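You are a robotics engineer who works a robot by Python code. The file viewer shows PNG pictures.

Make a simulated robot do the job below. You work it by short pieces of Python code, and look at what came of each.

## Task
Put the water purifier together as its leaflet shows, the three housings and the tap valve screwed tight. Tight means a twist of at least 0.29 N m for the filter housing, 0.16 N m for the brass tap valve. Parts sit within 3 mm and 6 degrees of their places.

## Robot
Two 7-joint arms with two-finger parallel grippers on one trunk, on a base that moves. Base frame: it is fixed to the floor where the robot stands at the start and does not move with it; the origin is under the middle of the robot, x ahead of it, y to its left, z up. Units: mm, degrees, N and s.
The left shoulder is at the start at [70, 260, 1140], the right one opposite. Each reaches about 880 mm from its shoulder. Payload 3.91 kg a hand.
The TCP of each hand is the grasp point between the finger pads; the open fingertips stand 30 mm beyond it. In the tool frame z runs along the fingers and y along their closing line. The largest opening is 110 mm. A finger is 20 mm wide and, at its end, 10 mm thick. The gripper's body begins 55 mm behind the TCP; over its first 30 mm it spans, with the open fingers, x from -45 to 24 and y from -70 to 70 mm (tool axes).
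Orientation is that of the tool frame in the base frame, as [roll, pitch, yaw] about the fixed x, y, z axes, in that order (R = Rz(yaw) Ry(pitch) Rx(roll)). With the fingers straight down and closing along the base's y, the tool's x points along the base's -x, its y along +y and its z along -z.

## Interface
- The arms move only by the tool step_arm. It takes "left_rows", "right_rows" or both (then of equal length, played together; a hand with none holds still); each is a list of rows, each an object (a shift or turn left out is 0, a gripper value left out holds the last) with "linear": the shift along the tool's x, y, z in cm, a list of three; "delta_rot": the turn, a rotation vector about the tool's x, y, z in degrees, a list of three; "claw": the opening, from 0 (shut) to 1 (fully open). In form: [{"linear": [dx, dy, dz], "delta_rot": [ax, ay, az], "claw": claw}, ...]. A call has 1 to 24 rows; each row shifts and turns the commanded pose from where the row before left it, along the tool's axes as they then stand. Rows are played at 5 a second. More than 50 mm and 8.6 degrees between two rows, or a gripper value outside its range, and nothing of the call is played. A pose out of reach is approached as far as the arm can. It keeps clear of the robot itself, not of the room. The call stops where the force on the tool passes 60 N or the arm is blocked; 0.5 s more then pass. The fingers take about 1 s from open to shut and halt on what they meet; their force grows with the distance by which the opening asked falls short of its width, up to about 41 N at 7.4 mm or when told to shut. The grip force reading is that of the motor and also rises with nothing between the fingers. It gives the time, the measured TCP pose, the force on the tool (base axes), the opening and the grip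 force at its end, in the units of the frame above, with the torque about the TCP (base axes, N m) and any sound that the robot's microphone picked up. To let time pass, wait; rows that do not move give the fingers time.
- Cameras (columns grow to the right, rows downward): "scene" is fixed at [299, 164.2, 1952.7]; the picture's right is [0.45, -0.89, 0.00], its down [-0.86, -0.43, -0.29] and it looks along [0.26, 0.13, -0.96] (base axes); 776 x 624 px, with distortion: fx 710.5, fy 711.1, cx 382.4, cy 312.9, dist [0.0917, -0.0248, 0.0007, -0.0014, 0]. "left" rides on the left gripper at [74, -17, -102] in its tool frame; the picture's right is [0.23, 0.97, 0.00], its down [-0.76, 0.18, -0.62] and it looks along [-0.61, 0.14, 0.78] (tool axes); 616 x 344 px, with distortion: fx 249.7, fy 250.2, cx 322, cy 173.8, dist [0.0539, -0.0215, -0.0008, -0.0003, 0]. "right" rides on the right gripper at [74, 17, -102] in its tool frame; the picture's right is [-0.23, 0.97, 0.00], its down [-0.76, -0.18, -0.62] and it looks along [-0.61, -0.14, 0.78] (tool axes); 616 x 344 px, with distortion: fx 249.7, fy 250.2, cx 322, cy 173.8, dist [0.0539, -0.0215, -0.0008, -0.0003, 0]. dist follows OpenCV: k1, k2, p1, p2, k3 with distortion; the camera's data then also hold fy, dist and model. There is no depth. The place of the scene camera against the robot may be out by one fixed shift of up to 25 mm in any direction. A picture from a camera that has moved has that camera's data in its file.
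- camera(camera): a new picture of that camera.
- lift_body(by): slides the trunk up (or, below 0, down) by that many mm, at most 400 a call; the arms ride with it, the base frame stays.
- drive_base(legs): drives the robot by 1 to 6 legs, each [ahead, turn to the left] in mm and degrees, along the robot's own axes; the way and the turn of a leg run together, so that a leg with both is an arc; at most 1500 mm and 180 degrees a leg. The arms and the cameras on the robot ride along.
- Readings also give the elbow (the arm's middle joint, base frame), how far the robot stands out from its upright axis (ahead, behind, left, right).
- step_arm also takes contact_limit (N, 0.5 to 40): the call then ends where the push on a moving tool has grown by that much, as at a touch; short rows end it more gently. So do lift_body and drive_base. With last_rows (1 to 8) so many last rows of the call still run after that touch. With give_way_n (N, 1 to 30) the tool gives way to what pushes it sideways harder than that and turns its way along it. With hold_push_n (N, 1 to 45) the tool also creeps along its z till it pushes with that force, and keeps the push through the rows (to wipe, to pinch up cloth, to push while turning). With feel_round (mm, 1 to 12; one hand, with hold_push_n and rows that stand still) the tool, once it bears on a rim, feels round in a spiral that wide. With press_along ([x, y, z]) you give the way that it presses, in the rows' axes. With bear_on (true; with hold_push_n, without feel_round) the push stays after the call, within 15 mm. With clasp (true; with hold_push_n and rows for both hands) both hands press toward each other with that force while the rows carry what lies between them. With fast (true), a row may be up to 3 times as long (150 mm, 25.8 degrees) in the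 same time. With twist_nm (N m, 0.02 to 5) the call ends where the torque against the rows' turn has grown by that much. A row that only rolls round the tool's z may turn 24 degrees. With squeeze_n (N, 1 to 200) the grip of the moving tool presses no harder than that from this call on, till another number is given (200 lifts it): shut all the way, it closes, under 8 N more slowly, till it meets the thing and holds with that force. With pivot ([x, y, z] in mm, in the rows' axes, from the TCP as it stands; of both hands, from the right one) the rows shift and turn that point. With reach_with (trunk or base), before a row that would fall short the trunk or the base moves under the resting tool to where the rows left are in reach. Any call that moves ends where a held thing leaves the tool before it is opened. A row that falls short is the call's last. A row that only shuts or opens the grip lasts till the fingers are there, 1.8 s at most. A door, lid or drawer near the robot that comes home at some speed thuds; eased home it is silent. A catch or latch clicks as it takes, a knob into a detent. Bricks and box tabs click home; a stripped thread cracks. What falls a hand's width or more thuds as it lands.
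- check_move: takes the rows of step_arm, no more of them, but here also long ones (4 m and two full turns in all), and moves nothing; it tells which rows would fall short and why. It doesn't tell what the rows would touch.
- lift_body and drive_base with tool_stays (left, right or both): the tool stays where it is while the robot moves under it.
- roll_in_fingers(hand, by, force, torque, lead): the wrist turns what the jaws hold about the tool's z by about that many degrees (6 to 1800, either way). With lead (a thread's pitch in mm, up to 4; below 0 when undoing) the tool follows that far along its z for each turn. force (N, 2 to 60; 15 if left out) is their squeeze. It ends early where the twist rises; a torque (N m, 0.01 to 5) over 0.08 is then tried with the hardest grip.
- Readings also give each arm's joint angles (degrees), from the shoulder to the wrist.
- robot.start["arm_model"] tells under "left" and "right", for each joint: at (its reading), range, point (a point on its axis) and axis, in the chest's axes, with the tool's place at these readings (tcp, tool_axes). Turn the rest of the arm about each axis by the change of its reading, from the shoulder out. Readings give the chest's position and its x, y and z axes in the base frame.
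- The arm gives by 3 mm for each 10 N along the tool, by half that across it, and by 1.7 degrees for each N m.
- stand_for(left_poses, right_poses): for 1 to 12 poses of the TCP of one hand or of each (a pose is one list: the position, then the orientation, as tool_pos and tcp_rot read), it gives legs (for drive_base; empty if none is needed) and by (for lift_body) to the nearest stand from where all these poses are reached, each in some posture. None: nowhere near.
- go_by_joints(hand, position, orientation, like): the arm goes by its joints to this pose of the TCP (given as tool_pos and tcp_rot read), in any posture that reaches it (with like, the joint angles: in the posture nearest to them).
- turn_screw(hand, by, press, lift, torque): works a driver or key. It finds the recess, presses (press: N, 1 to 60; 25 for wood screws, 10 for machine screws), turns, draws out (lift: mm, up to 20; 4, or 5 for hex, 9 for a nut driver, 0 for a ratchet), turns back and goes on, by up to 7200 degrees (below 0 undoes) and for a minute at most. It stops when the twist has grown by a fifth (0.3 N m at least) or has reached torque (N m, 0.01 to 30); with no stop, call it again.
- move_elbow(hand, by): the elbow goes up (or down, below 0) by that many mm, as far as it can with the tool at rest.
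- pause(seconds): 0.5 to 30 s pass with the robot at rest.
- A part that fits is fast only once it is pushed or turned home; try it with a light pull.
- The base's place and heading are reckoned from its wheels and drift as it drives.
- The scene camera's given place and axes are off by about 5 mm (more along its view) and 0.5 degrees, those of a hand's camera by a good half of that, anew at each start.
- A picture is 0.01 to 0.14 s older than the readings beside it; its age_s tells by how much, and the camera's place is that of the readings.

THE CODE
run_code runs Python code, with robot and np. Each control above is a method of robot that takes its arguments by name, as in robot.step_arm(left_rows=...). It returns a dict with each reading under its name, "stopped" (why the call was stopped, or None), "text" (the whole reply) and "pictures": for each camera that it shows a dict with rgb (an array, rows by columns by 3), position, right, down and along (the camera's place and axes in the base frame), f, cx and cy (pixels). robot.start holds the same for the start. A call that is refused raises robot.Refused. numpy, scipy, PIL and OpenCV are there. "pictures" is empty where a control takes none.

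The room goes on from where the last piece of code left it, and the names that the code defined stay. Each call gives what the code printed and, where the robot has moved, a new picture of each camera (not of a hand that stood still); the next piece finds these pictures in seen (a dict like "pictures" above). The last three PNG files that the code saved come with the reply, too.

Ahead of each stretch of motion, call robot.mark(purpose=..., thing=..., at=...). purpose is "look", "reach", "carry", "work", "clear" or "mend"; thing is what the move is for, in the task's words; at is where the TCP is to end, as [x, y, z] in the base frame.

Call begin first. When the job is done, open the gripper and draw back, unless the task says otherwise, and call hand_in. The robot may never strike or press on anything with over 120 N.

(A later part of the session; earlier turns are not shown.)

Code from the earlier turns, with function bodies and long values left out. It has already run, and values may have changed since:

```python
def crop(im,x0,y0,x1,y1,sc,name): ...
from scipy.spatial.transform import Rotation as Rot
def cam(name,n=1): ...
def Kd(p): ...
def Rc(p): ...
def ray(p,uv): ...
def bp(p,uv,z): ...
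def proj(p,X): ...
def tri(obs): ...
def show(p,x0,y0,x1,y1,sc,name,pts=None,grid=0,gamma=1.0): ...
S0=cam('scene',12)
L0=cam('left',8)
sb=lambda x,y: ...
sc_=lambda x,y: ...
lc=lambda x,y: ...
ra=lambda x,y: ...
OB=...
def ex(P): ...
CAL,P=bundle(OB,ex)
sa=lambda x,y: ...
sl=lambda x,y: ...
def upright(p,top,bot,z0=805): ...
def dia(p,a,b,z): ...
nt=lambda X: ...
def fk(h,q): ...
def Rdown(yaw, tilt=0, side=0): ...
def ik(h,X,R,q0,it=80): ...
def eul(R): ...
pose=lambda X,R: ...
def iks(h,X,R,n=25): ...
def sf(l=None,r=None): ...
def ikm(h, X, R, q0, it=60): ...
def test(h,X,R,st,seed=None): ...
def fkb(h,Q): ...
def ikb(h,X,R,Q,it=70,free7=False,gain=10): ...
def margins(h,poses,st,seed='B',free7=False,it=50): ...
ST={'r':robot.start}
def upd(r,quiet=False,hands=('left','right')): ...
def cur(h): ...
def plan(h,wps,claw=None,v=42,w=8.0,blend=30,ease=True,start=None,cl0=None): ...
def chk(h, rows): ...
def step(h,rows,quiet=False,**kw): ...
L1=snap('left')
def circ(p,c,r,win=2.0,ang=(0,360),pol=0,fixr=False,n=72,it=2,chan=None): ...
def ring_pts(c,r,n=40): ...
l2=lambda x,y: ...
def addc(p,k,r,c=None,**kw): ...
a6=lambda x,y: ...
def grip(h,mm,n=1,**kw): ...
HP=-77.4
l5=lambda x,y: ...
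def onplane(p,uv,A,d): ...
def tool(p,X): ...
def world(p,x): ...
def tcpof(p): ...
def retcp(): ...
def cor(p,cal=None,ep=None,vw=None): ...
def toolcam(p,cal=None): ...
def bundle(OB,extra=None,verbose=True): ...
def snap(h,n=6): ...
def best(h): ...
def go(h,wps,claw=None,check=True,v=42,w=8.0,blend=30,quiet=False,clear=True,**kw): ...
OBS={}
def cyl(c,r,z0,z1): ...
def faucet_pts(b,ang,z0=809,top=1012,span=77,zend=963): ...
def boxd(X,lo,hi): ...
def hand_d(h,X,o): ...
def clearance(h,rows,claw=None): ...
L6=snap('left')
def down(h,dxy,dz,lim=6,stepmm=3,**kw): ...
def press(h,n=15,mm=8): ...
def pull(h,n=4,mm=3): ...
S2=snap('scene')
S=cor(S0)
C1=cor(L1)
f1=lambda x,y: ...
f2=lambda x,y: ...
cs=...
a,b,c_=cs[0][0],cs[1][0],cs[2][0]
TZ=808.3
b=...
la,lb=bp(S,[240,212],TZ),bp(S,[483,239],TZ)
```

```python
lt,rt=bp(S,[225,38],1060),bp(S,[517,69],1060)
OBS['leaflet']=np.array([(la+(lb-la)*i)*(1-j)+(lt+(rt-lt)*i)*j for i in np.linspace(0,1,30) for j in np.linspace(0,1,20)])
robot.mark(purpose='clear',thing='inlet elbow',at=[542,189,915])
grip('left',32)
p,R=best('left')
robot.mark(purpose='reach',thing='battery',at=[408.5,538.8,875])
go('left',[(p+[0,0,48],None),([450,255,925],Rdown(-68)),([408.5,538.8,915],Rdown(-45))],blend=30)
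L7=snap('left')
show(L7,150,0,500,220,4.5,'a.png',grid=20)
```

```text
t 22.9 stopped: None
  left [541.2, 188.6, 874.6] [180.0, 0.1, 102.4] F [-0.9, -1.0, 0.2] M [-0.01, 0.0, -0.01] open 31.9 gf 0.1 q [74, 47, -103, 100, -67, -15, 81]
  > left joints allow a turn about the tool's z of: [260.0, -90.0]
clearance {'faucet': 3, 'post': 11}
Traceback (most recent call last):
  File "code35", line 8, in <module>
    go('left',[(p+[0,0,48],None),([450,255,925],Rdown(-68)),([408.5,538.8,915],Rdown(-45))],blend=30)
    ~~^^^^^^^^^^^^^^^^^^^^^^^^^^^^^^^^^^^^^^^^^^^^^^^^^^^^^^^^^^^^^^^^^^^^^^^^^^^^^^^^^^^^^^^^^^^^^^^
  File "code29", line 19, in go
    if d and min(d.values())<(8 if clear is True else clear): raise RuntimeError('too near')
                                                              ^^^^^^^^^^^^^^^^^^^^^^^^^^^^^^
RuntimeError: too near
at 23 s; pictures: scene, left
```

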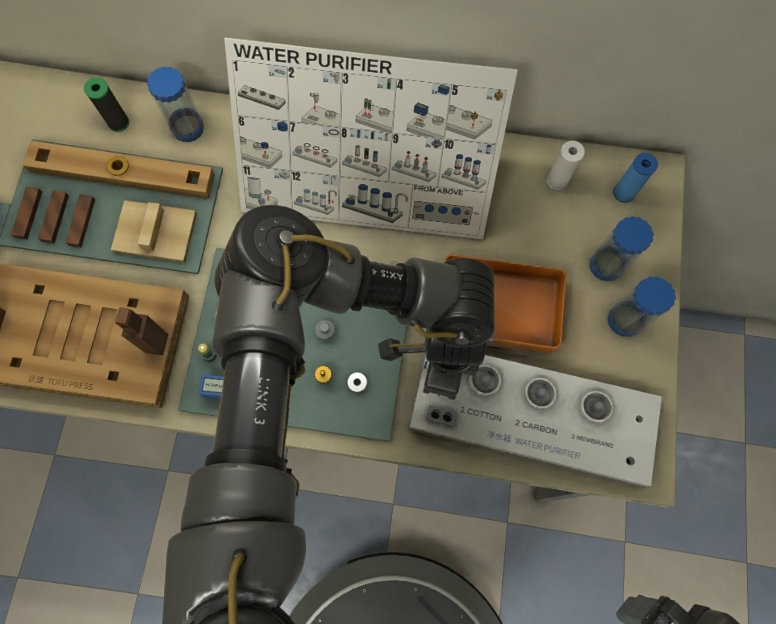

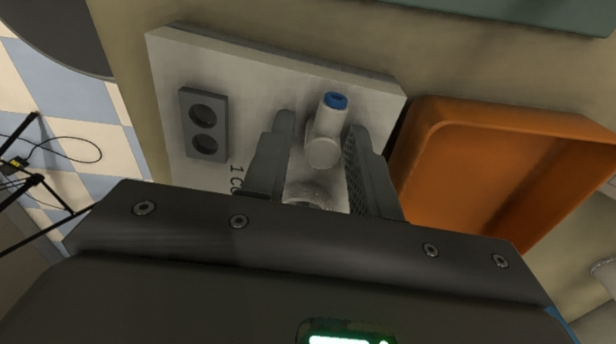

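```python
L6b=snap('left')
for k in('bh1','bh2'): addc(L6b,k,7.55,pol=1);addc(L6,k,7.55,pol=1)
p,R=best('left')
go('left',[(p+[0,0,48],None),([450,205,925],Rdown(-72)),([408.5,538.8,915],Rdown(-45))],blend=40)
L7=snap('left')
show(L7,150,0,500,220,4.5,'a.png',grid=20)
```

```text
bh1 [477.1 169.3 845.6] r 7.51 res 0.01 n 72
bh1 [476.8 168.  845.6] r 7.55 res 0.02 n 72
bh2 [481.2 150.8 845.6] r 7.52 res 0.01 n 72
bh2 [480.8 149.4 845.6] r 7.55 res 0.06 n 72
clearance {'faucet': 13, 'post': 11}
t 25.8 stopped: None
  left [406.0, 536.6, 914.6] [-179.6, -0.1, 134.8] F [0.3, -0.2, -0.4] M [0.0, -0.02, -0.06] open 31.9 gf 0.1 q [70, 99, -106, 105, -54, -6, 66]
  > left joints allow a turn about the tool's z of: [240.0, -100.0]
at 26 s; pictures: scene, left, a.png
```

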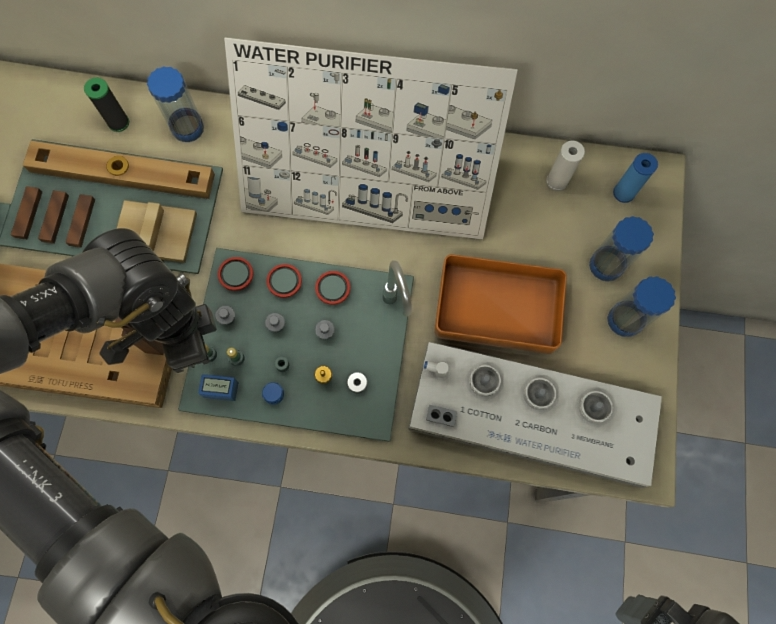

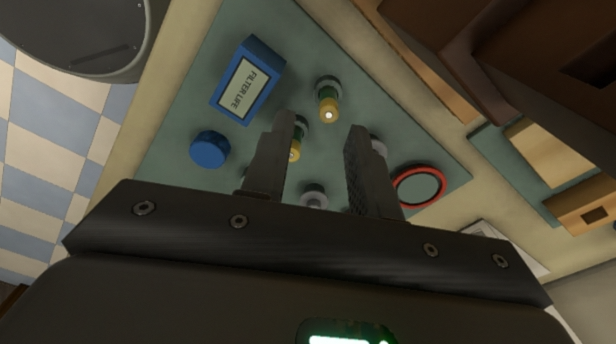

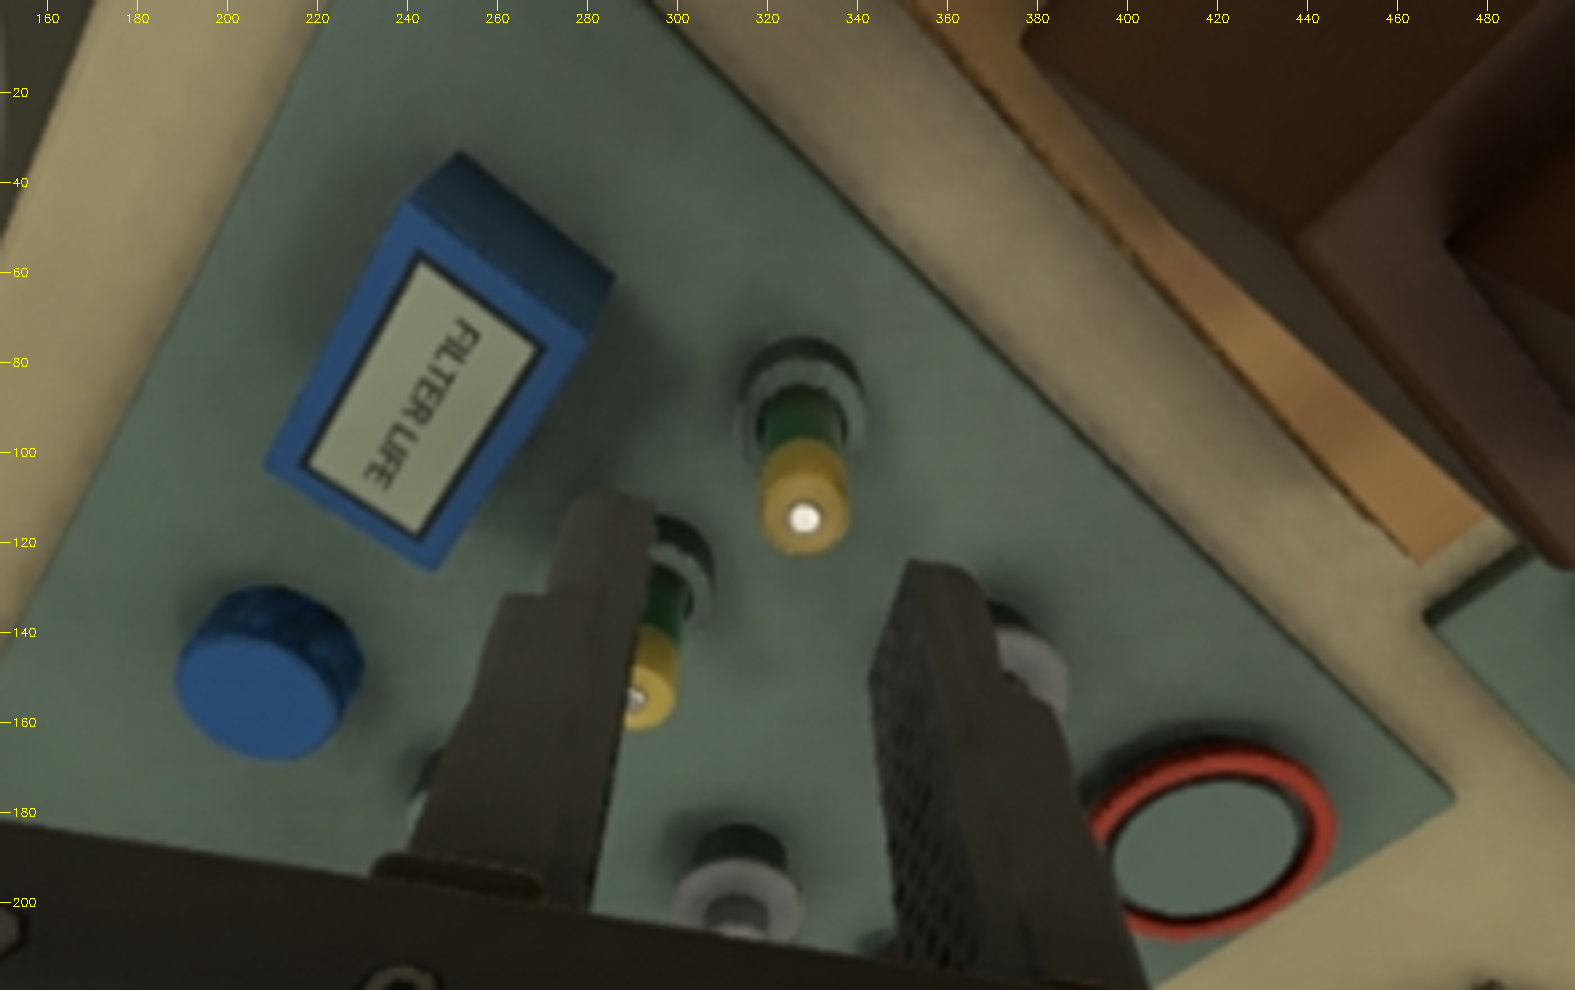

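```python
S3=snap('scene')
OB['bat1'].append((L7,l5(804,518)));OB['bat2'].append((L7,l5(634,699)))
addc(L7,'knob',15.8,ang=[(250,400)],fixr=True);OB['knob'].pop()
OB['m_fl']=[(L7,l5(407,198)),(S0,sb(171,923))];OB['m_rl']=[(L7,l5(586,337)),(S0,sb(191,806))]
OB['m_rr']=[(L7,l5(433,573)),(S0,sb(390,825))];OB['m_fr']=[(L7,l5(263,464)),(S0,sb(370,944))]
OB['mat_rl']=[(L7,l5(1456,799)),(L0,lc(1010,362))]
ex0=ex
def ex(P_): return ex0(P_)+[(P_[k][2]-P_['m_fl'][2])/.3 for k in('m_rl','m_rr','m_fr')]+[(P_['mat_rl'][2]-P_['mat_fr'][2])/.5]
bundle(OB,ex,verbose=['bat1','bat2','m_fl','m_rl','m_rr','m_fr','bh1','bh2','hole_e','mat_fr','mat_rl'])
C=cor(L7);print(L7['tcp'],bp(C,l5(804,518),P['bat1'][2]))
for z in(857,858.5,860):
    c,r_,res,E=circ(C,[*bp(C,l5(805,514),z)[:2],z],7.2,ang=(215,415),win=1.5);print(c,r_,res)
print('monitor foot',bp(C,l5(461,151),809.3),bp(C,l5(615,276),809.3))
```

```text
knob [396.6 418.1 828. ] r 15.80 res 0.17 n 29
{'scene': [-11.15, 10.92, 9.59, -0.08, 0.34, 0.55], 'left': [-0.46, 2.02, -1.19, -0.02, -0.01, -0.05], 'right': [-1.2, -0.17, -0.66, -0.34, 0.07, 0.24]} fg [9.46, 0.73, 30.09]
{0: [0.43, 0.49, -0.11]} [[-0.01, 0.12, 0.53, -0.02, -0.03, -0.0], [0.44, -0.2, 0.01, -0.01, -0.01, 0.03], [-0.17, -0.01, 0.07, -0.0, 0.0, -0.0], [0.06, 0.82, -0.48, 0.02, -0.01, -0.01]]
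bat1 [409.8 539.2 857.3] [0.2, 0.2, 0.3]
bat2 [423.3 496.5 857.2] [0.1, 0.1, 0.1]
hole_e [542.4 189.1 838.6] [0.1, 0.1, 0.1, 0.0]
bh1 [476.9 169.  845.9] [0.1, 0.2, 0.1, 0.2, 0.0, 0.1]
bh2 [481.  150.4 845.9] [0.2, 0.2, 0.0, 0.2, 0.0, 0.1]
mat_fr [413.2 215.3 806.6] [0.2, 0.4]
m_fl [345.6 512.9 842. ] [0.2, 0.3]
m_rl [373.7 523.  842.3] [0.4, 0.5]
m_rr [391.3 475.1 842. ] [0.3, 0.4]
m_fr [362.2 464.9 841.8] [0.4, 0.4]
mat_rl [576.2 621.8 806.5] [0.2, 0.2]
[405.6 536.  915. ] [409.8 539.2 857.3]
[409.5 539.8 857. ] 6.640194858287573 0.12464050156572082
[408.8 540.2 858.5] 6.574635957791261 0.18054394815341634
[408.3 540.5 860. ] 6.503158705670882 0.15131794589587955
monitor foot [345.6 513.4 809.3] [373.7 523.3 809.3]
at 26 s; pictures: none, as the robot has not moved
```

```python
go('left',[([409.7,539.3,873],Rdown(-45))],v=25)
grip('left',0,squeeze_n=25)
L8=snap('left');print(L8['tcp'])
show(L8,260,70,400,200,8,'a.png',grid=10)
```

```text
clearance {'post': 10}
t 26.8 stopped: None
  left [411.4, 541.7, 873.2] [179.9, 0.0, 135.4] F [0.1, 0.0, 0.2] M [0.04, 0.0, 0.02] open 31.9 gf 0.1 q [66, 94, -111, 100, -44, -5, 66]
  > left joints allow a turn about the tool's z of: [230.0, -100.0]
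t 28.2 stopped: None
  left [409.4, 541.9, 871.7] [179.7, 0.2, 135.4] F [-2.2, -1.6, 0.0] M [-0.05, 0.04, 0.0] open 12.7 gf 24.3 q [65, 94, -112, 100, -44, -6, 66]
  > left joints allow a turn about the tool's z of: [230.0, -100.0]
[409.4 541.7 872.6]
at 28 s; pictures: scene, left, a.png
```

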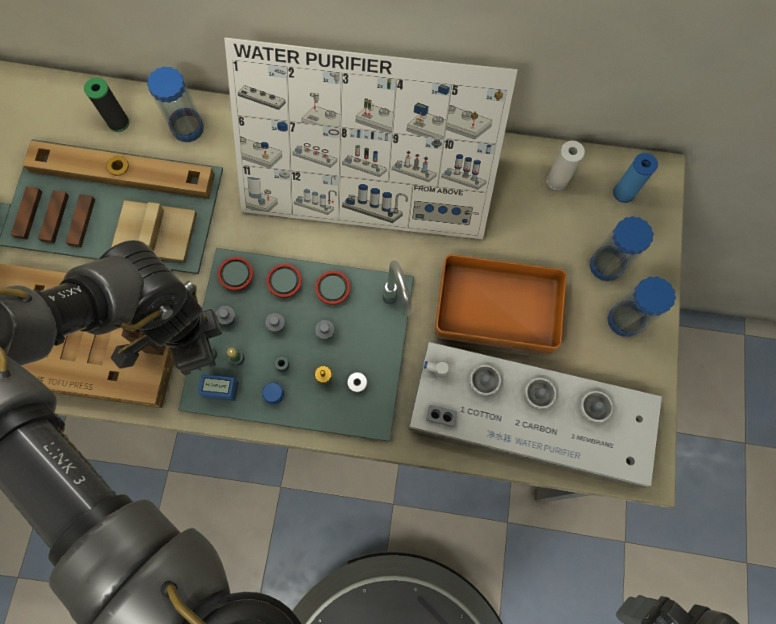

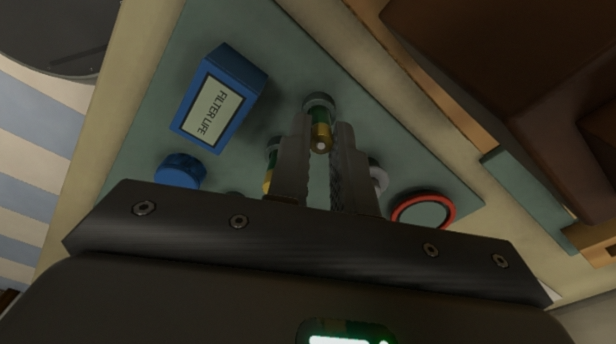

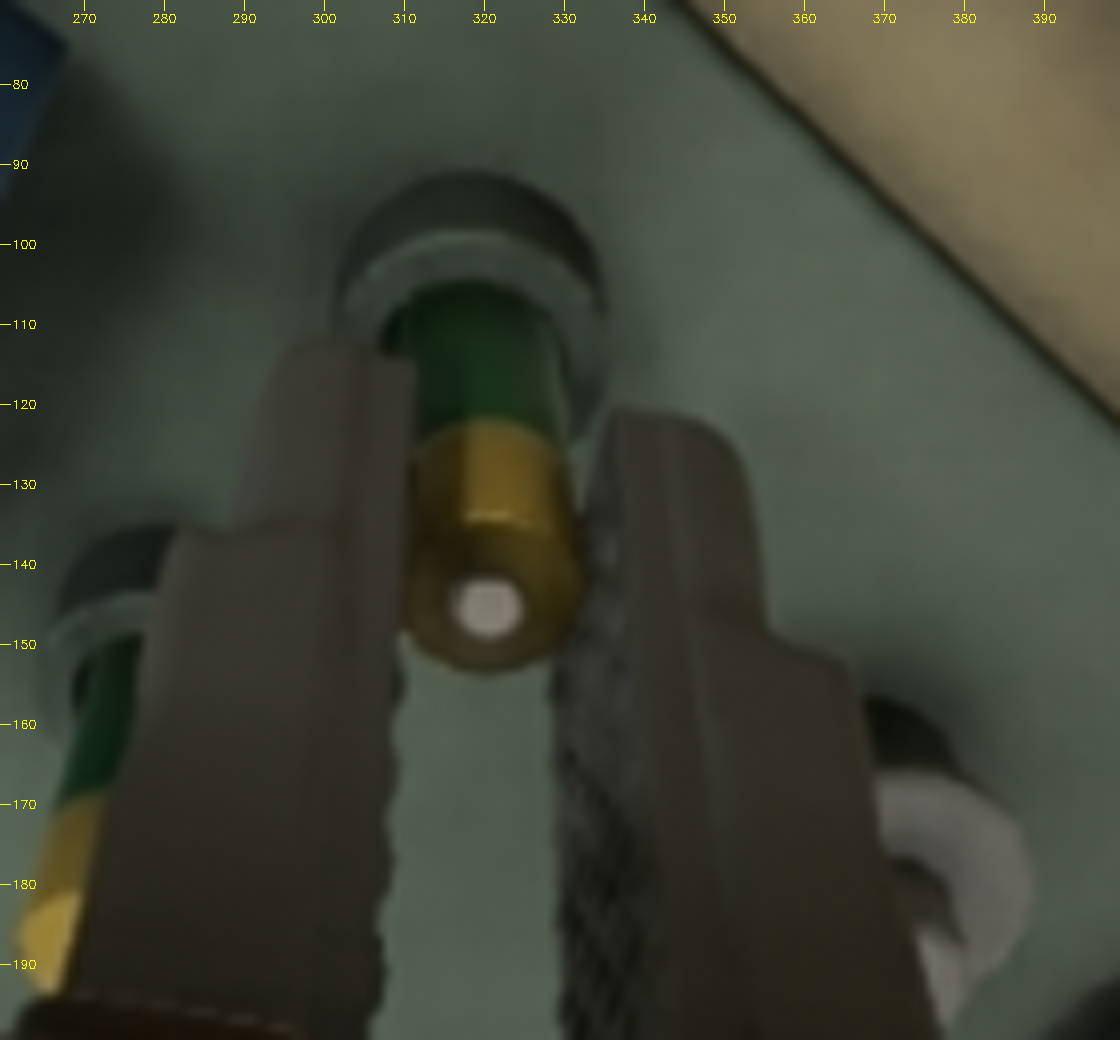

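```python
T=toolcam(L8);print('button',bp(T,[320.1,145.5],L8['tcp'][2]-857.3))
p,R=best('left');b2=P['bh2']
robot.mark(purpose='carry',thing='battery',at=[b2[0],b2[1],885])
go('left',[(p+[0,0,75],None),([445,300,955],Rdown(-65)),([b2[0],b2[1],955],Rdown(HP)),([b2[0],b2[1],920],None)],blend=28)
L9=snap('left');print(L9['tcp'])
show(L9,260,40,400,170,8,'a.png',grid=10)
```

```text
button [-0.4  0.  15.3]
clearance {'post': 11, 'faucet': 37}
t 31.3 stopped: None
  left [484.7, 150.6, 918.5] [-180.0, 0.4, 102.6] F [-0.4, 0.5, -0.6] M [-0.02, 0.02, 0.02] open 12.7 gf 23.1 q [83, 43, -111, 117, -68, -16, 101]
  > left joints allow a turn about the tool's z of: [280.0, -70.0]
[484.8 150.4 918.6]
at 31 s; pictures: scene, left, a.png
```

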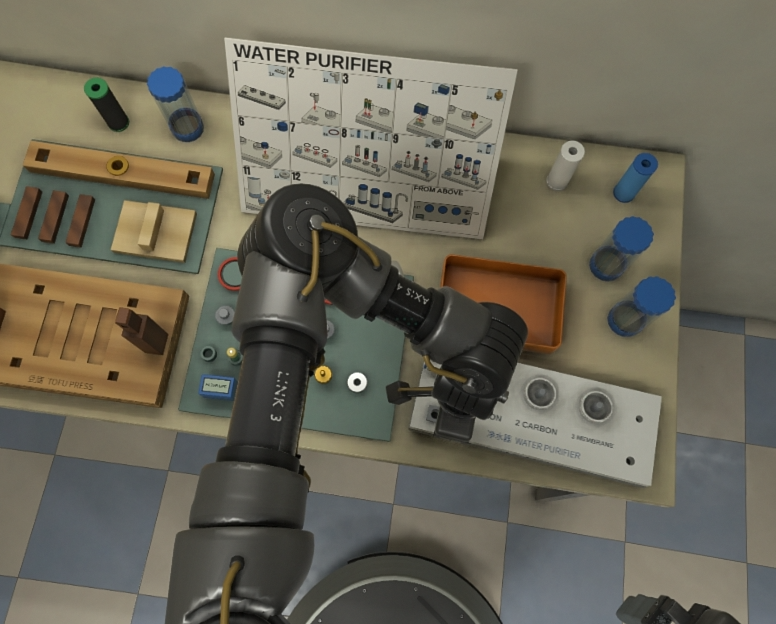

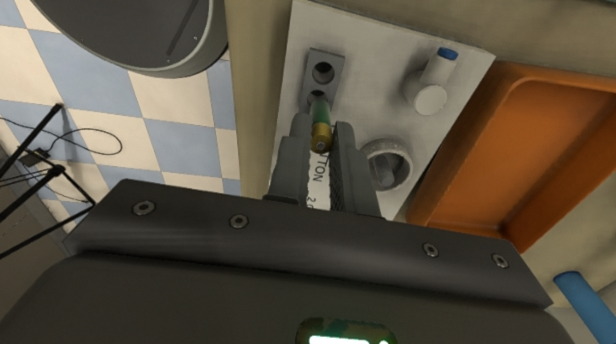

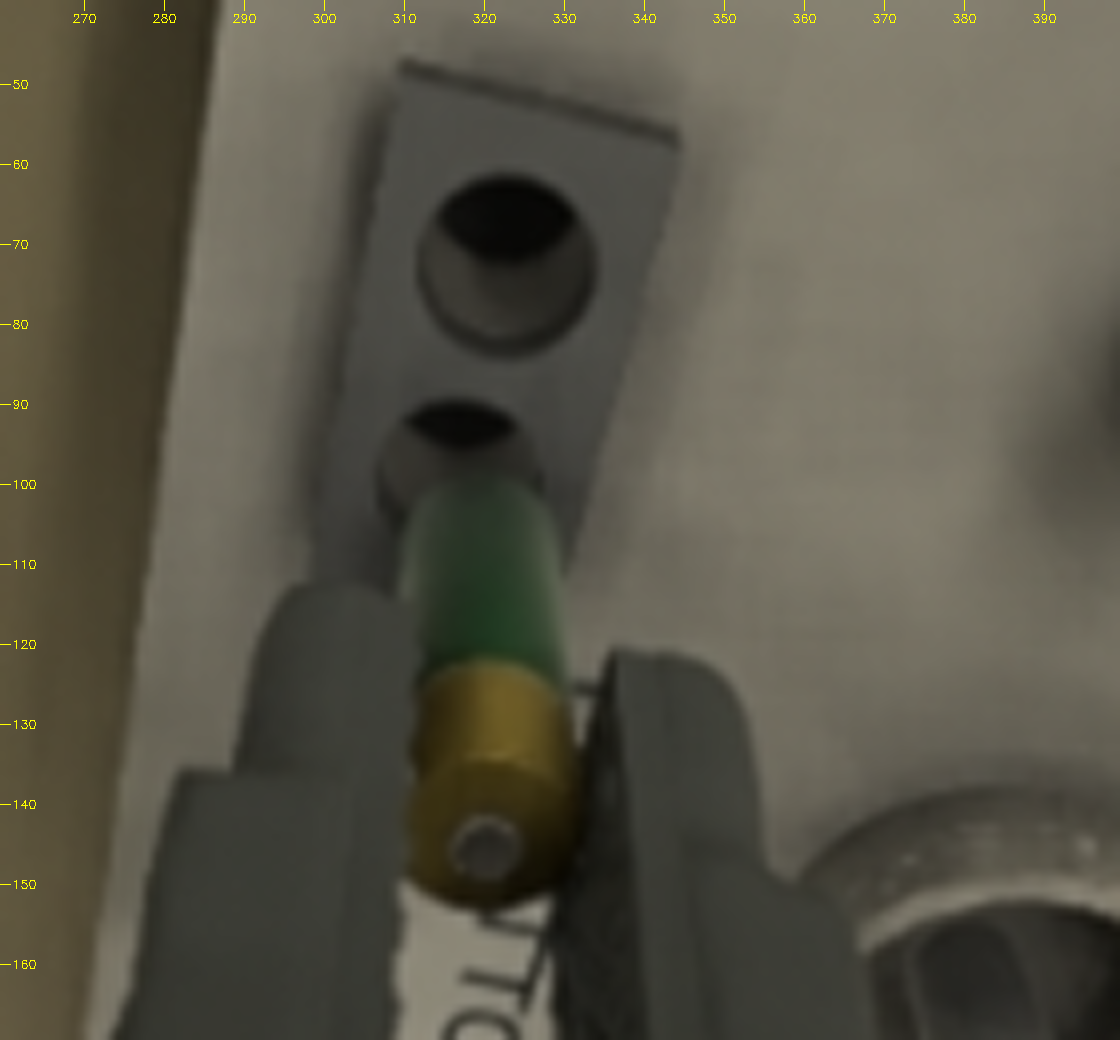

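```python
C=cor(L9)
c1,r_,res,E1=circ(C,P['bh1'],7.55,pol=1);print(c1,r_,res)
hole=P['bh2']+(c1-P['bh1'])
c2,r_,res,E2=circ(C,hole,7.55,pol=1,ang=(40,200),fixr=True,win=1.2);print(c2,hole,res)
tip=world(L9,[-.4,0,65.3]);print('tip',tip,'d',hole-tip)
show(L9,290,55,350,160,9,'a.png',pts=np.r_[E1,E2,proj(C,ring_pts(tip,7.1))])
```

```text
[477.3 169.4 845.9] 7.523480117637893 0.09037238743895504
[481.4 150.9 845.9] [481.4 150.8 845.9] 0.10229820713086157
tip [485.  149.6 853.3] d [-3.7  1.3 -7.4]
at 31 s; pictures: a.png
```

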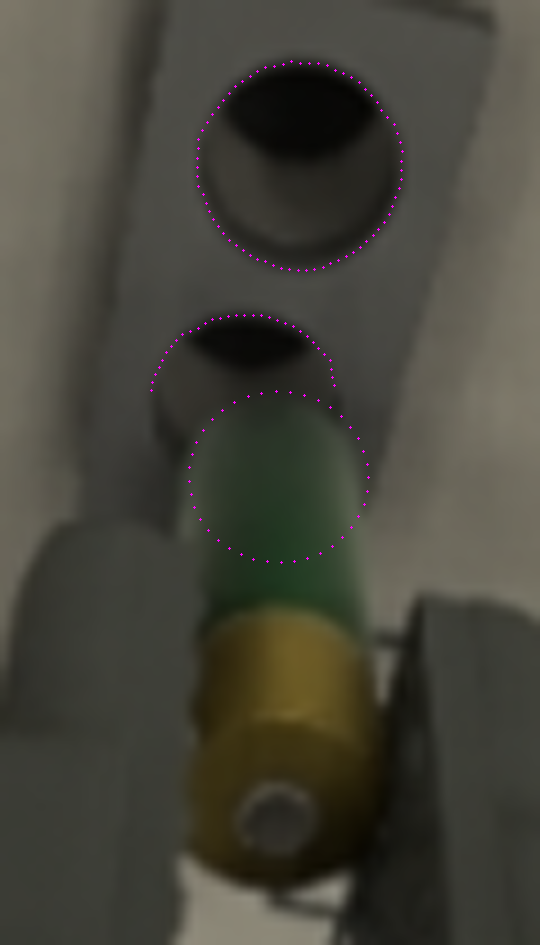

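```python
robot.mark(purpose='work',thing='battery',at=[481.4,150.9,884])
r=down('left',(hole-tip)[:2],40,lim=6)
```

```text
t 34.8 stopped: stopped in row 15 (left hand): the force on the tool changed by as much as was asked; the commanded pose now lies on the row's line, as far along as the tool got
  left [480.3, 152.1, 883.7] [-179.9, 0.3, 102.6] F [0.1, 0.0, 0.1] M [0.02, -0.03, 0.0] open 12.8 gf 23.8 q [78, 43, -112, 113, -65, -19, 98]
  > left joints allow a turn about the tool's z of: [270.0, -70.0]
  > stopped in row 15 (left hand): the force on the tool changed by as much as was asked; the commanded pose now lies on the row's line, as far along as the tool got
at 35 s; pictures: scene, left
```

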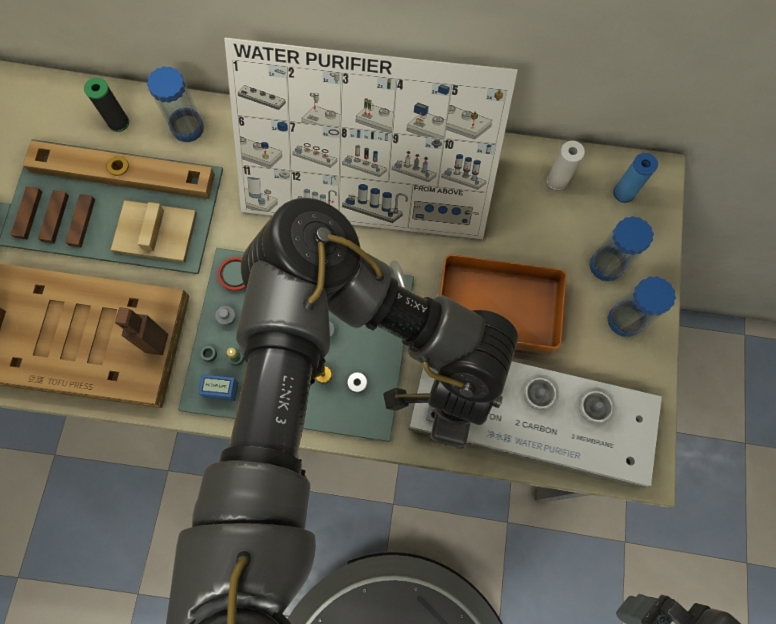

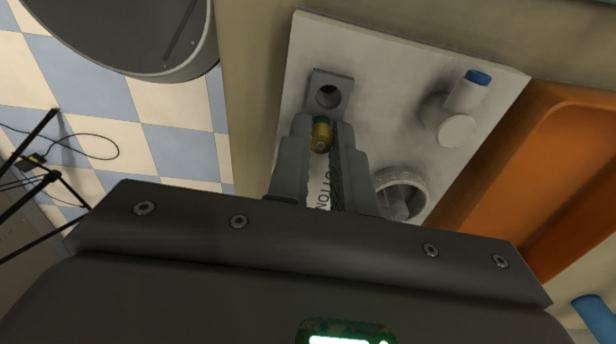

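```python
r=press('left',13)
```

```text
t 36.3 stopped: stopped in row 5 (left hand): the force on the tool changed by as much as was asked; the commanded pose now lies on the row's line, as far along as the tool got
  left [480.4, 152.2, 883.5] [-179.9, 0.3, 102.6] F [1.1, 0.6, -0.8] M [0.01, -0.03, 0.0] open 12.8 gf 23.7 q [78, 43, -112, 113, -65, -19, 98]
  > left joints allow a turn about the tool's z of: [270.0, -70.0]
  > stopped in row 5 (left hand): the force on the tool changed by as much as was asked; the commanded pose now lies on the row's line, as far along as the tool got
at 36 s; pictures: scene
```

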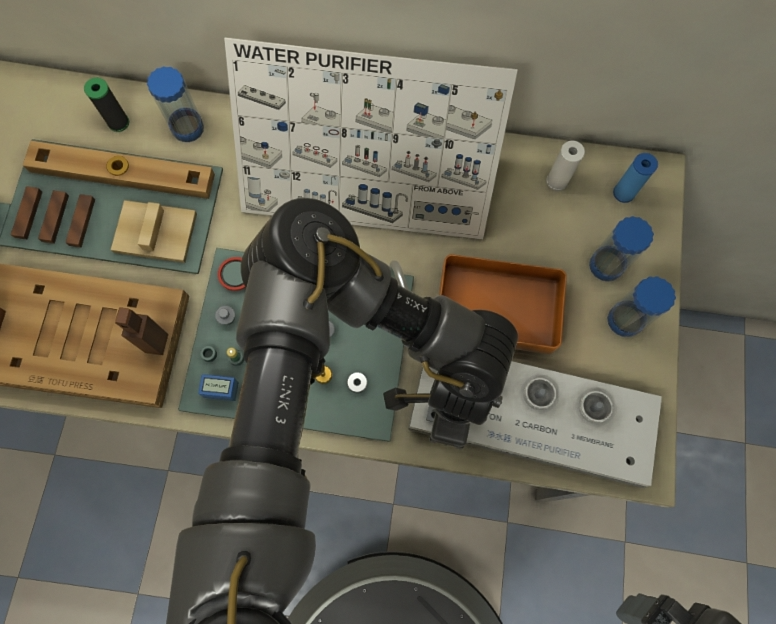

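```python
import re
CM={h:cur(h) for h in('left','right')}
def apply(p,R,rows):
    for r in rows:
        p=p+R@np.array(r.get('linear',[0,0,0]),float)*10;R=R@Rot.from_rotvec(np.radians(r.get('delta_rot',[0,0,0]))).as_matrix()
    return p,R
def step(h,rows,quiet=False,**kw):
    for i in range(0,len(rows),24):
        ch=rows[i:i+24];r=robot.step_arm(**{h+'_rows':ch},**kw)
        last=i+24>=len(rows) or r['stopped']
        upd(r,quiet=quiet or not last,hands=(h,))
        p0,R0_=CM[h];pm,Rm=cur(h);p,R=apply(p0,R0_,ch)
        if any(k in kw for k in('hold_push_n','give_way_n','pivot','last_rows','twist_nm')): p,R=pm,Rm
        elif r['stopped']:
            d=R0_@np.array(ch[-1].get('linear',[0,0,0]),float)
            if np.linalg.norm(d)>0 and all('delta_rot' not in x for x in ch): d/=np.linalg.norm(d);p=p+d*np.dot(pm-p,d)
            else: p,R=pm,Rm
        elif np.linalg.norm(p-p0)>15 and np.linalg.norm(r[h+'_wrist_force'][:2])<1.8 and last:
            if not quiet: print('   landed off',pm-p,np.round(np.degrees(Rot.from_matrix(Rm@R.T).as_rotvec()),1))
            p=p+.35*(pm-p);R=Rot.from_rotvec(.35*Rot.from_matrix(Rm@R.T).as_rotvec()).as_matrix()@R
        CM[h]=(p,R)
        if r['stopped']: break
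    return r
def best(h): return CM[h][0].copy(),CM[h][1].copy()
def upd(r,quiet=False,hands=('left','right')):
    ST['r']=r
    if not quiet:
        print('t',r.get('time_s'),'stopped:',(r.get('stopped') or 'no')[:230])
        for h in hands:
            if h+'_tool_pos' in r: print(' ',h,r[h+'_tool_pos'],r[h+'_tcp_rot'],'F',r[h+'_wrist_force'],'M',r[h+'_moment'],'open',r[h+'_opening'],'gf',r[h+'_gripper_force'],'q',np.round(r[h+'_joint angles']).astype(int).tolist())
        known=('time_s','left_','right_','trunk','robot x','stands out','chest','left joints allow','right joints allow')
        for l in r['text'].split('\n'):
            if l.strip() and not l.startswith(known) and l!=r.get('stopped'): print('  >',l)
    return r
robot.mark(purpose='clear',thing='battery',at=[480,152,915])
grip('left',30,quiet=True)
p,R=best('left');b=P['bat2']
robot.mark(purpose='reach',thing='battery',at=[b[0],b[1],873])
go('left',[(p+[0,0,45],None),([445,290,930],Rdown(-66)),([b[0],b[1],930],Rdown(-45)),([b[0],b[1],898],None)],blend=25)
L10=snap('left');C=cor(L10)
u=proj(C,b);print(u)
show(L10,260,70,400,200,8,'a.png',grid=10,pts=u)
```

```text
clearance {'faucet': 29}
t 39.9 stopped: no
  left [421.7, 494.8, 898.0] [-179.8, -0.1, 134.8] F [-0.4, -0.6, -0.5] M [-0.01, 0.02, 0.01] open 29.9 gf 0.1 q [76, 93, -114, 107, -53, -10, 73]
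   landed off [-1.6 -1.7  0. ] [-0.1  0.2 -0.2]
[323.7 123.9]
at 40 s; pictures: scene, left, a.png
```

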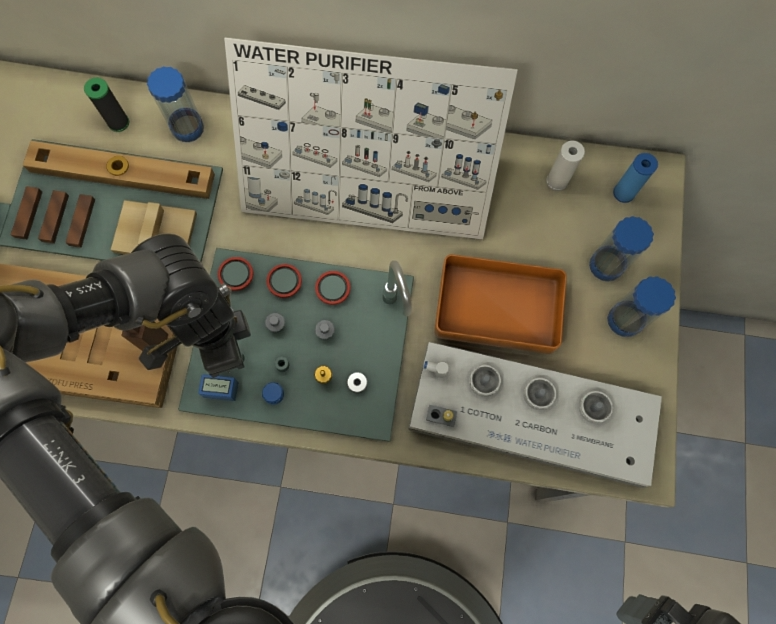

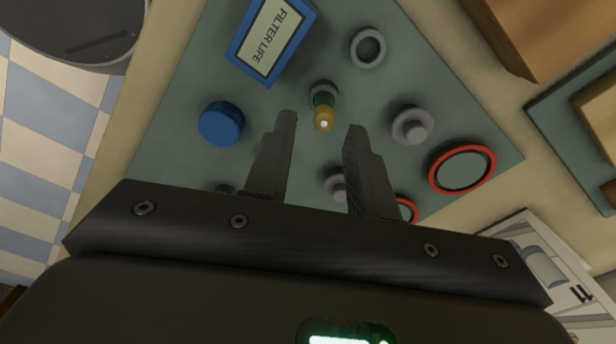

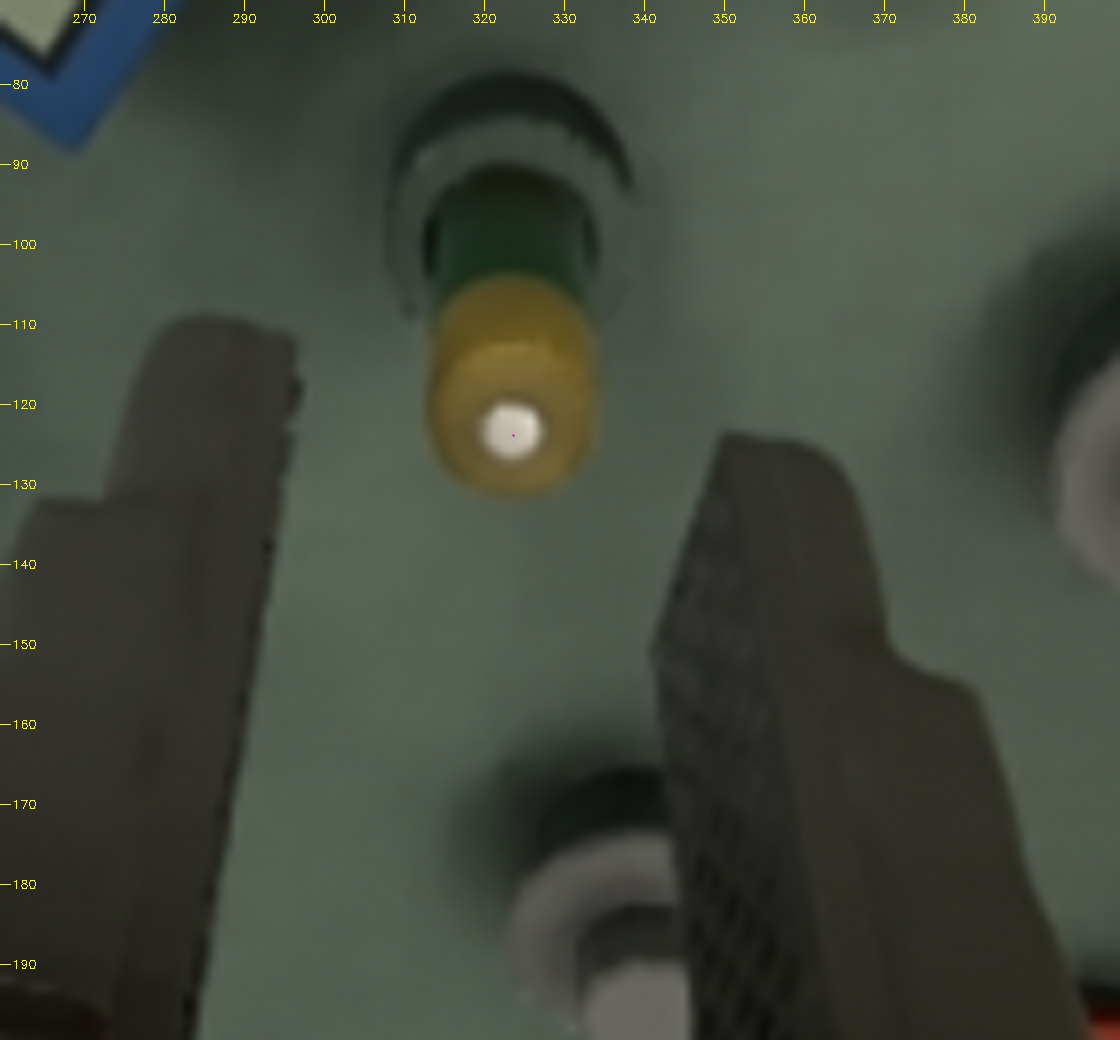

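```python
def goto_seen(h,view,X,R=None,**kw):
    """go to X as measured in this view: the shift from the view's own TCP is applied to the commanded pose"""
    p,_=best(h);return go(h,[(p+np.array(X)-view['tcp'],R)],**kw)
b=bp(C,[323.4,123.3],857.3);print(b,L10['tcp'])
goto_seen('left',L10,[b[0],b[1],873],Rdown(-45),v=25)
grip('left',0,squeeze_n=25)
L11=snap('left');print(L11['tcp'])
assert 11<ST['r']['left_opening']<15
p,R=best('left');b1=P['bh1']
robot.mark(purpose='carry',thing='battery',at=[b1[0],b1[1],884])
go('left',[(p+[0,0,75],None),([445,300,955],Rdown(-65)),([b1[0],b1[1],955],Rdown(HP)),([b1[0],b1[1],922],None)],blend=25)
L12=snap('left');print(L12['tcp'])
show(L12,260,40,400,170,8,'a.png',grid=10)
```

```text
[422.8 496.6 857.3] [422.1 494.9 897.9]
clearance {'post': 30}
t 40.9 stopped: no
  left [423.6, 498.4, 873.5] [-179.8, -0.1, 134.8] F [-0.9, 0.7, -0.2] M [-0.01, 0.0, -0.01] open 29.9 gf 0.2 q [72, 90, -116, 104, -47, -9, 72]
   landed off [0.2 0.8 0.4] [-0.1  0.2 -0.2]
t 42.0 stopped: no
  left [423.2, 498.7, 873.4] [-180.0, -0.1, 134.8] F [-0.9, -0.2, -0.6] M [-0.03, 0.03, -0.02] open 13.1 gf 21.0 q [72, 90, -116, 104, -47, -10, 72]
[423.1 498.3 873.7]
clearance {'post': 33, 'faucet': 36}
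t 44.9 stopped: no
  left [477.3, 167.6, 920.6] [179.8, 0.0, 102.8] F [0.5, -0.7, -0.4] M [-0.01, 0.01, -0.01] open 13.1 gf 21.2 q [84, 46, -112, 119, -68, -17, 101]
   landed off [ 0.4 -1.4 -1.4] [ 0.  -0.2  0.2]
[476.9 167.4 921.2]
at 45 s; pictures: scene, left, a.png
```

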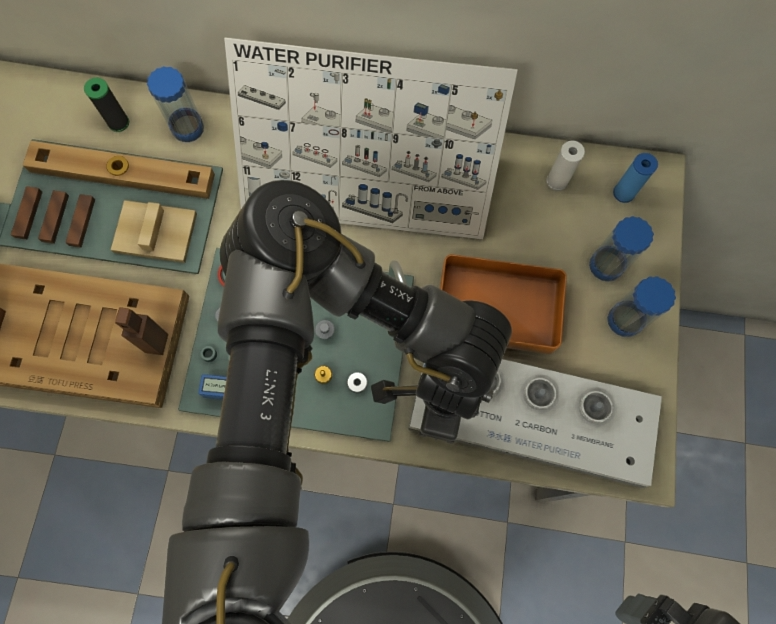

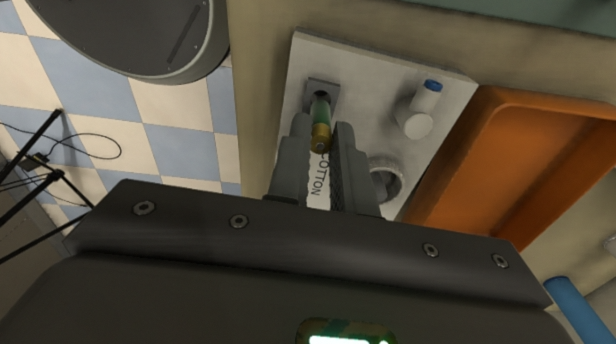

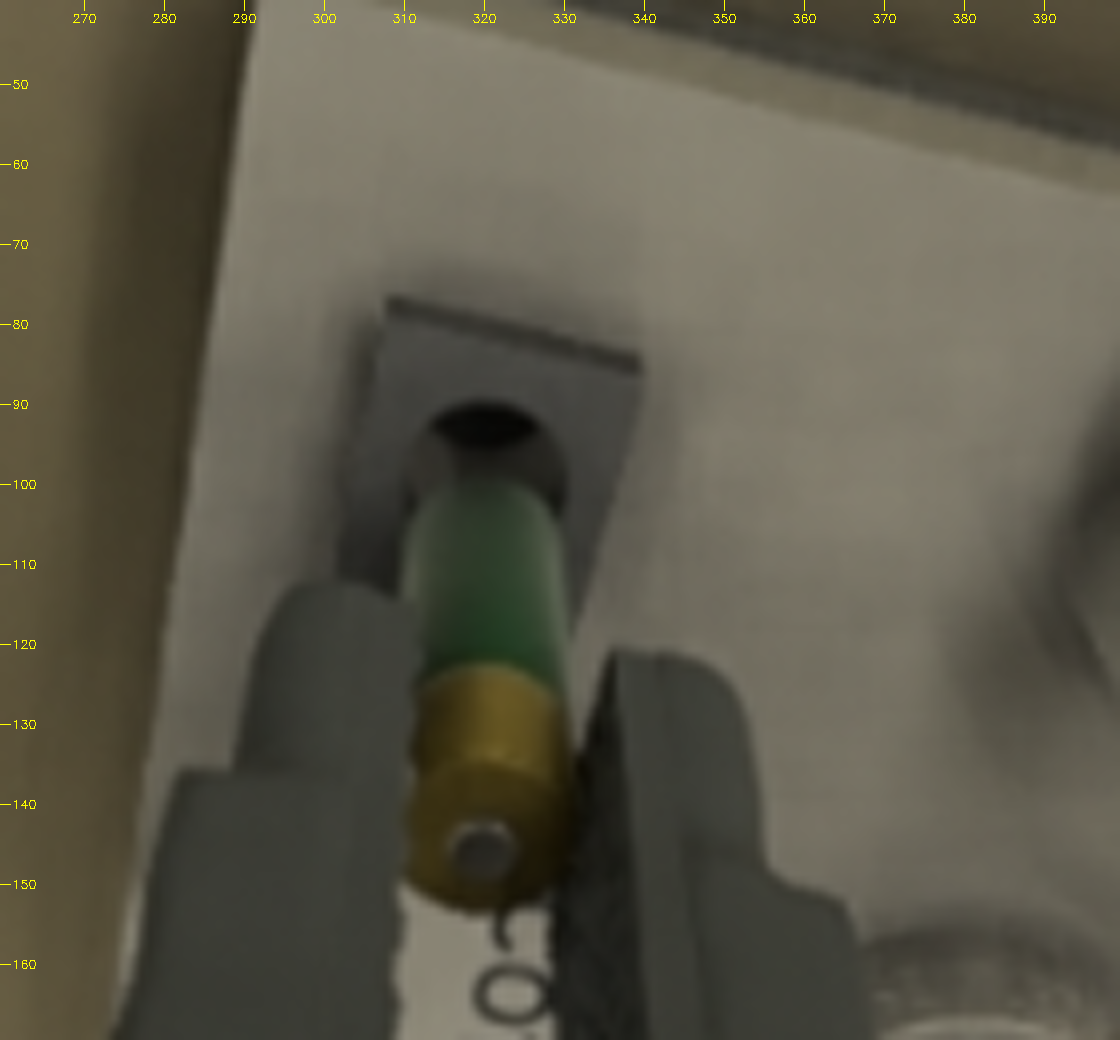

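```python
C=cor(L12);T=toolcam(L12);zt=L11['tcp'][2]-857.3;bt=bp(T,[319.7,145.7],zt);print(bt)
hole,r_,res,E2=circ(C,P['bh1'],7.55,pol=1,ang=(10,200),fixr=True,win=2.5);print(hole,res,len(E2))
tip=world(L12,[bt[0],0,zt+50]);print(hole-tip)
assert np.linalg.norm((hole-tip)[:2])<4
robot.mark(purpose='work',thing='battery',at=[hole[0],hole[1],884])
r=down('left',(hole-tip)[:2],43,lim=7)
```

```text
[-1.2 -0.  16.3]
[476.3 168.4 845.9] 0.01703301330975915 35
[-1.1  2.1 -9. ]
t 48.6 stopped: stopped in row 16 (left hand): the force on the tool changed by as much as was asked; the commanded pose now lies on the row's line, as far along as the tool got
  left [478.3, 170.8, 885.7] [179.9, -0.1, 102.8] F [0.6, -0.6, 0.4] M [-0.05, -0.01, -0.01] open 13.1 gf 22.2 q [79, 45, -113, 114, -64, -20, 96]
at 49 s; pictures: scene, left
```

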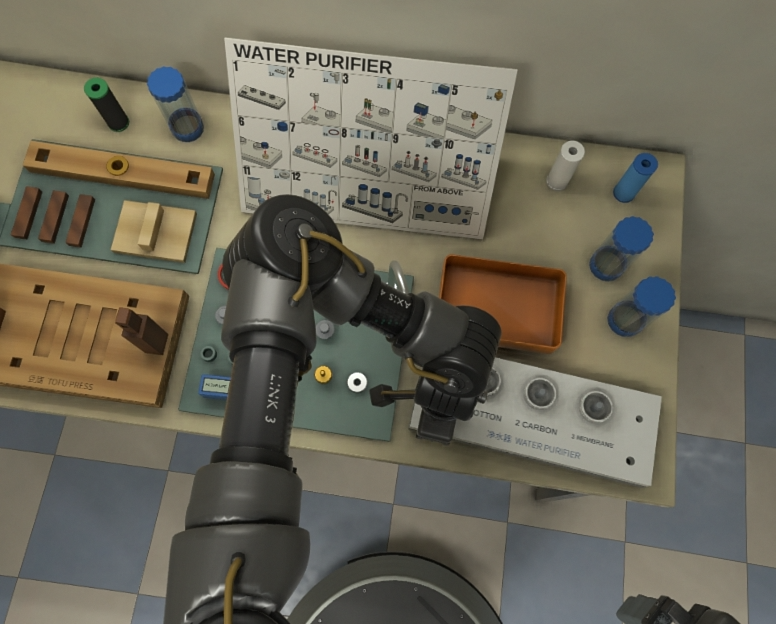

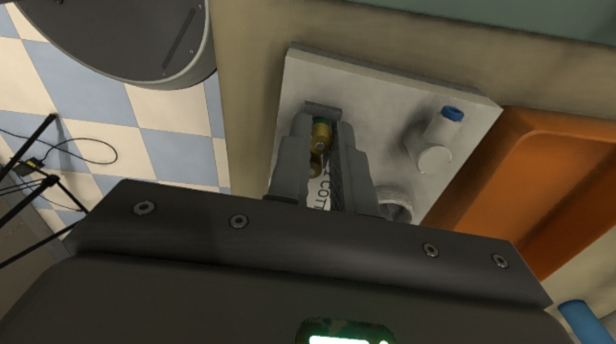

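```python
robot.mark(purpose='clear',thing='battery',at=[478,170,920])
grip('left',48,quiet=True)
p,R=best('left');mc=np.mean([P[k] for k in('m_fl','m_rl','m_rr','m_fr')],0)
robot.mark(purpose='reach',thing='filter life monitor',at=[mc[0],mc[1],854])
go('left',[(p+[0,0,42],None),([mc[0],mc[1],915],Rdown(-70.4)),([mc[0],mc[1],885],None)],blend=22)
L13=snap('left');C=cor(L13)
u=proj(C,[P[k] for k in('m_fl','m_rl','m_rr','m_fr')]);print(u,L13['tcp'])
show(L13,250,40,400,180,8,'a.png',grid=10,pts=u)
```

```text
clearance {'faucet': 36, 'post': 35}
t 52.1 stopped: no
  left [367.7, 496.7, 885.5] [-179.8, -0.2, 109.6] F [0.0, -0.8, 0.1] M [0.01, 0.01, -0.01] open 48.0 gf 0.0 q [76, 98, -121, 113, -48, -14, 46]
   landed off [-0.5  2.7  0.5] [0.1 0.3 0. ]
[[302.8  79.6]
 [352.3  91.4]
 [331.5 159.9]
 [289.2 151.3]] [368.4 496.2 885.7]
at 52 s; pictures: scene, left, a.png
```

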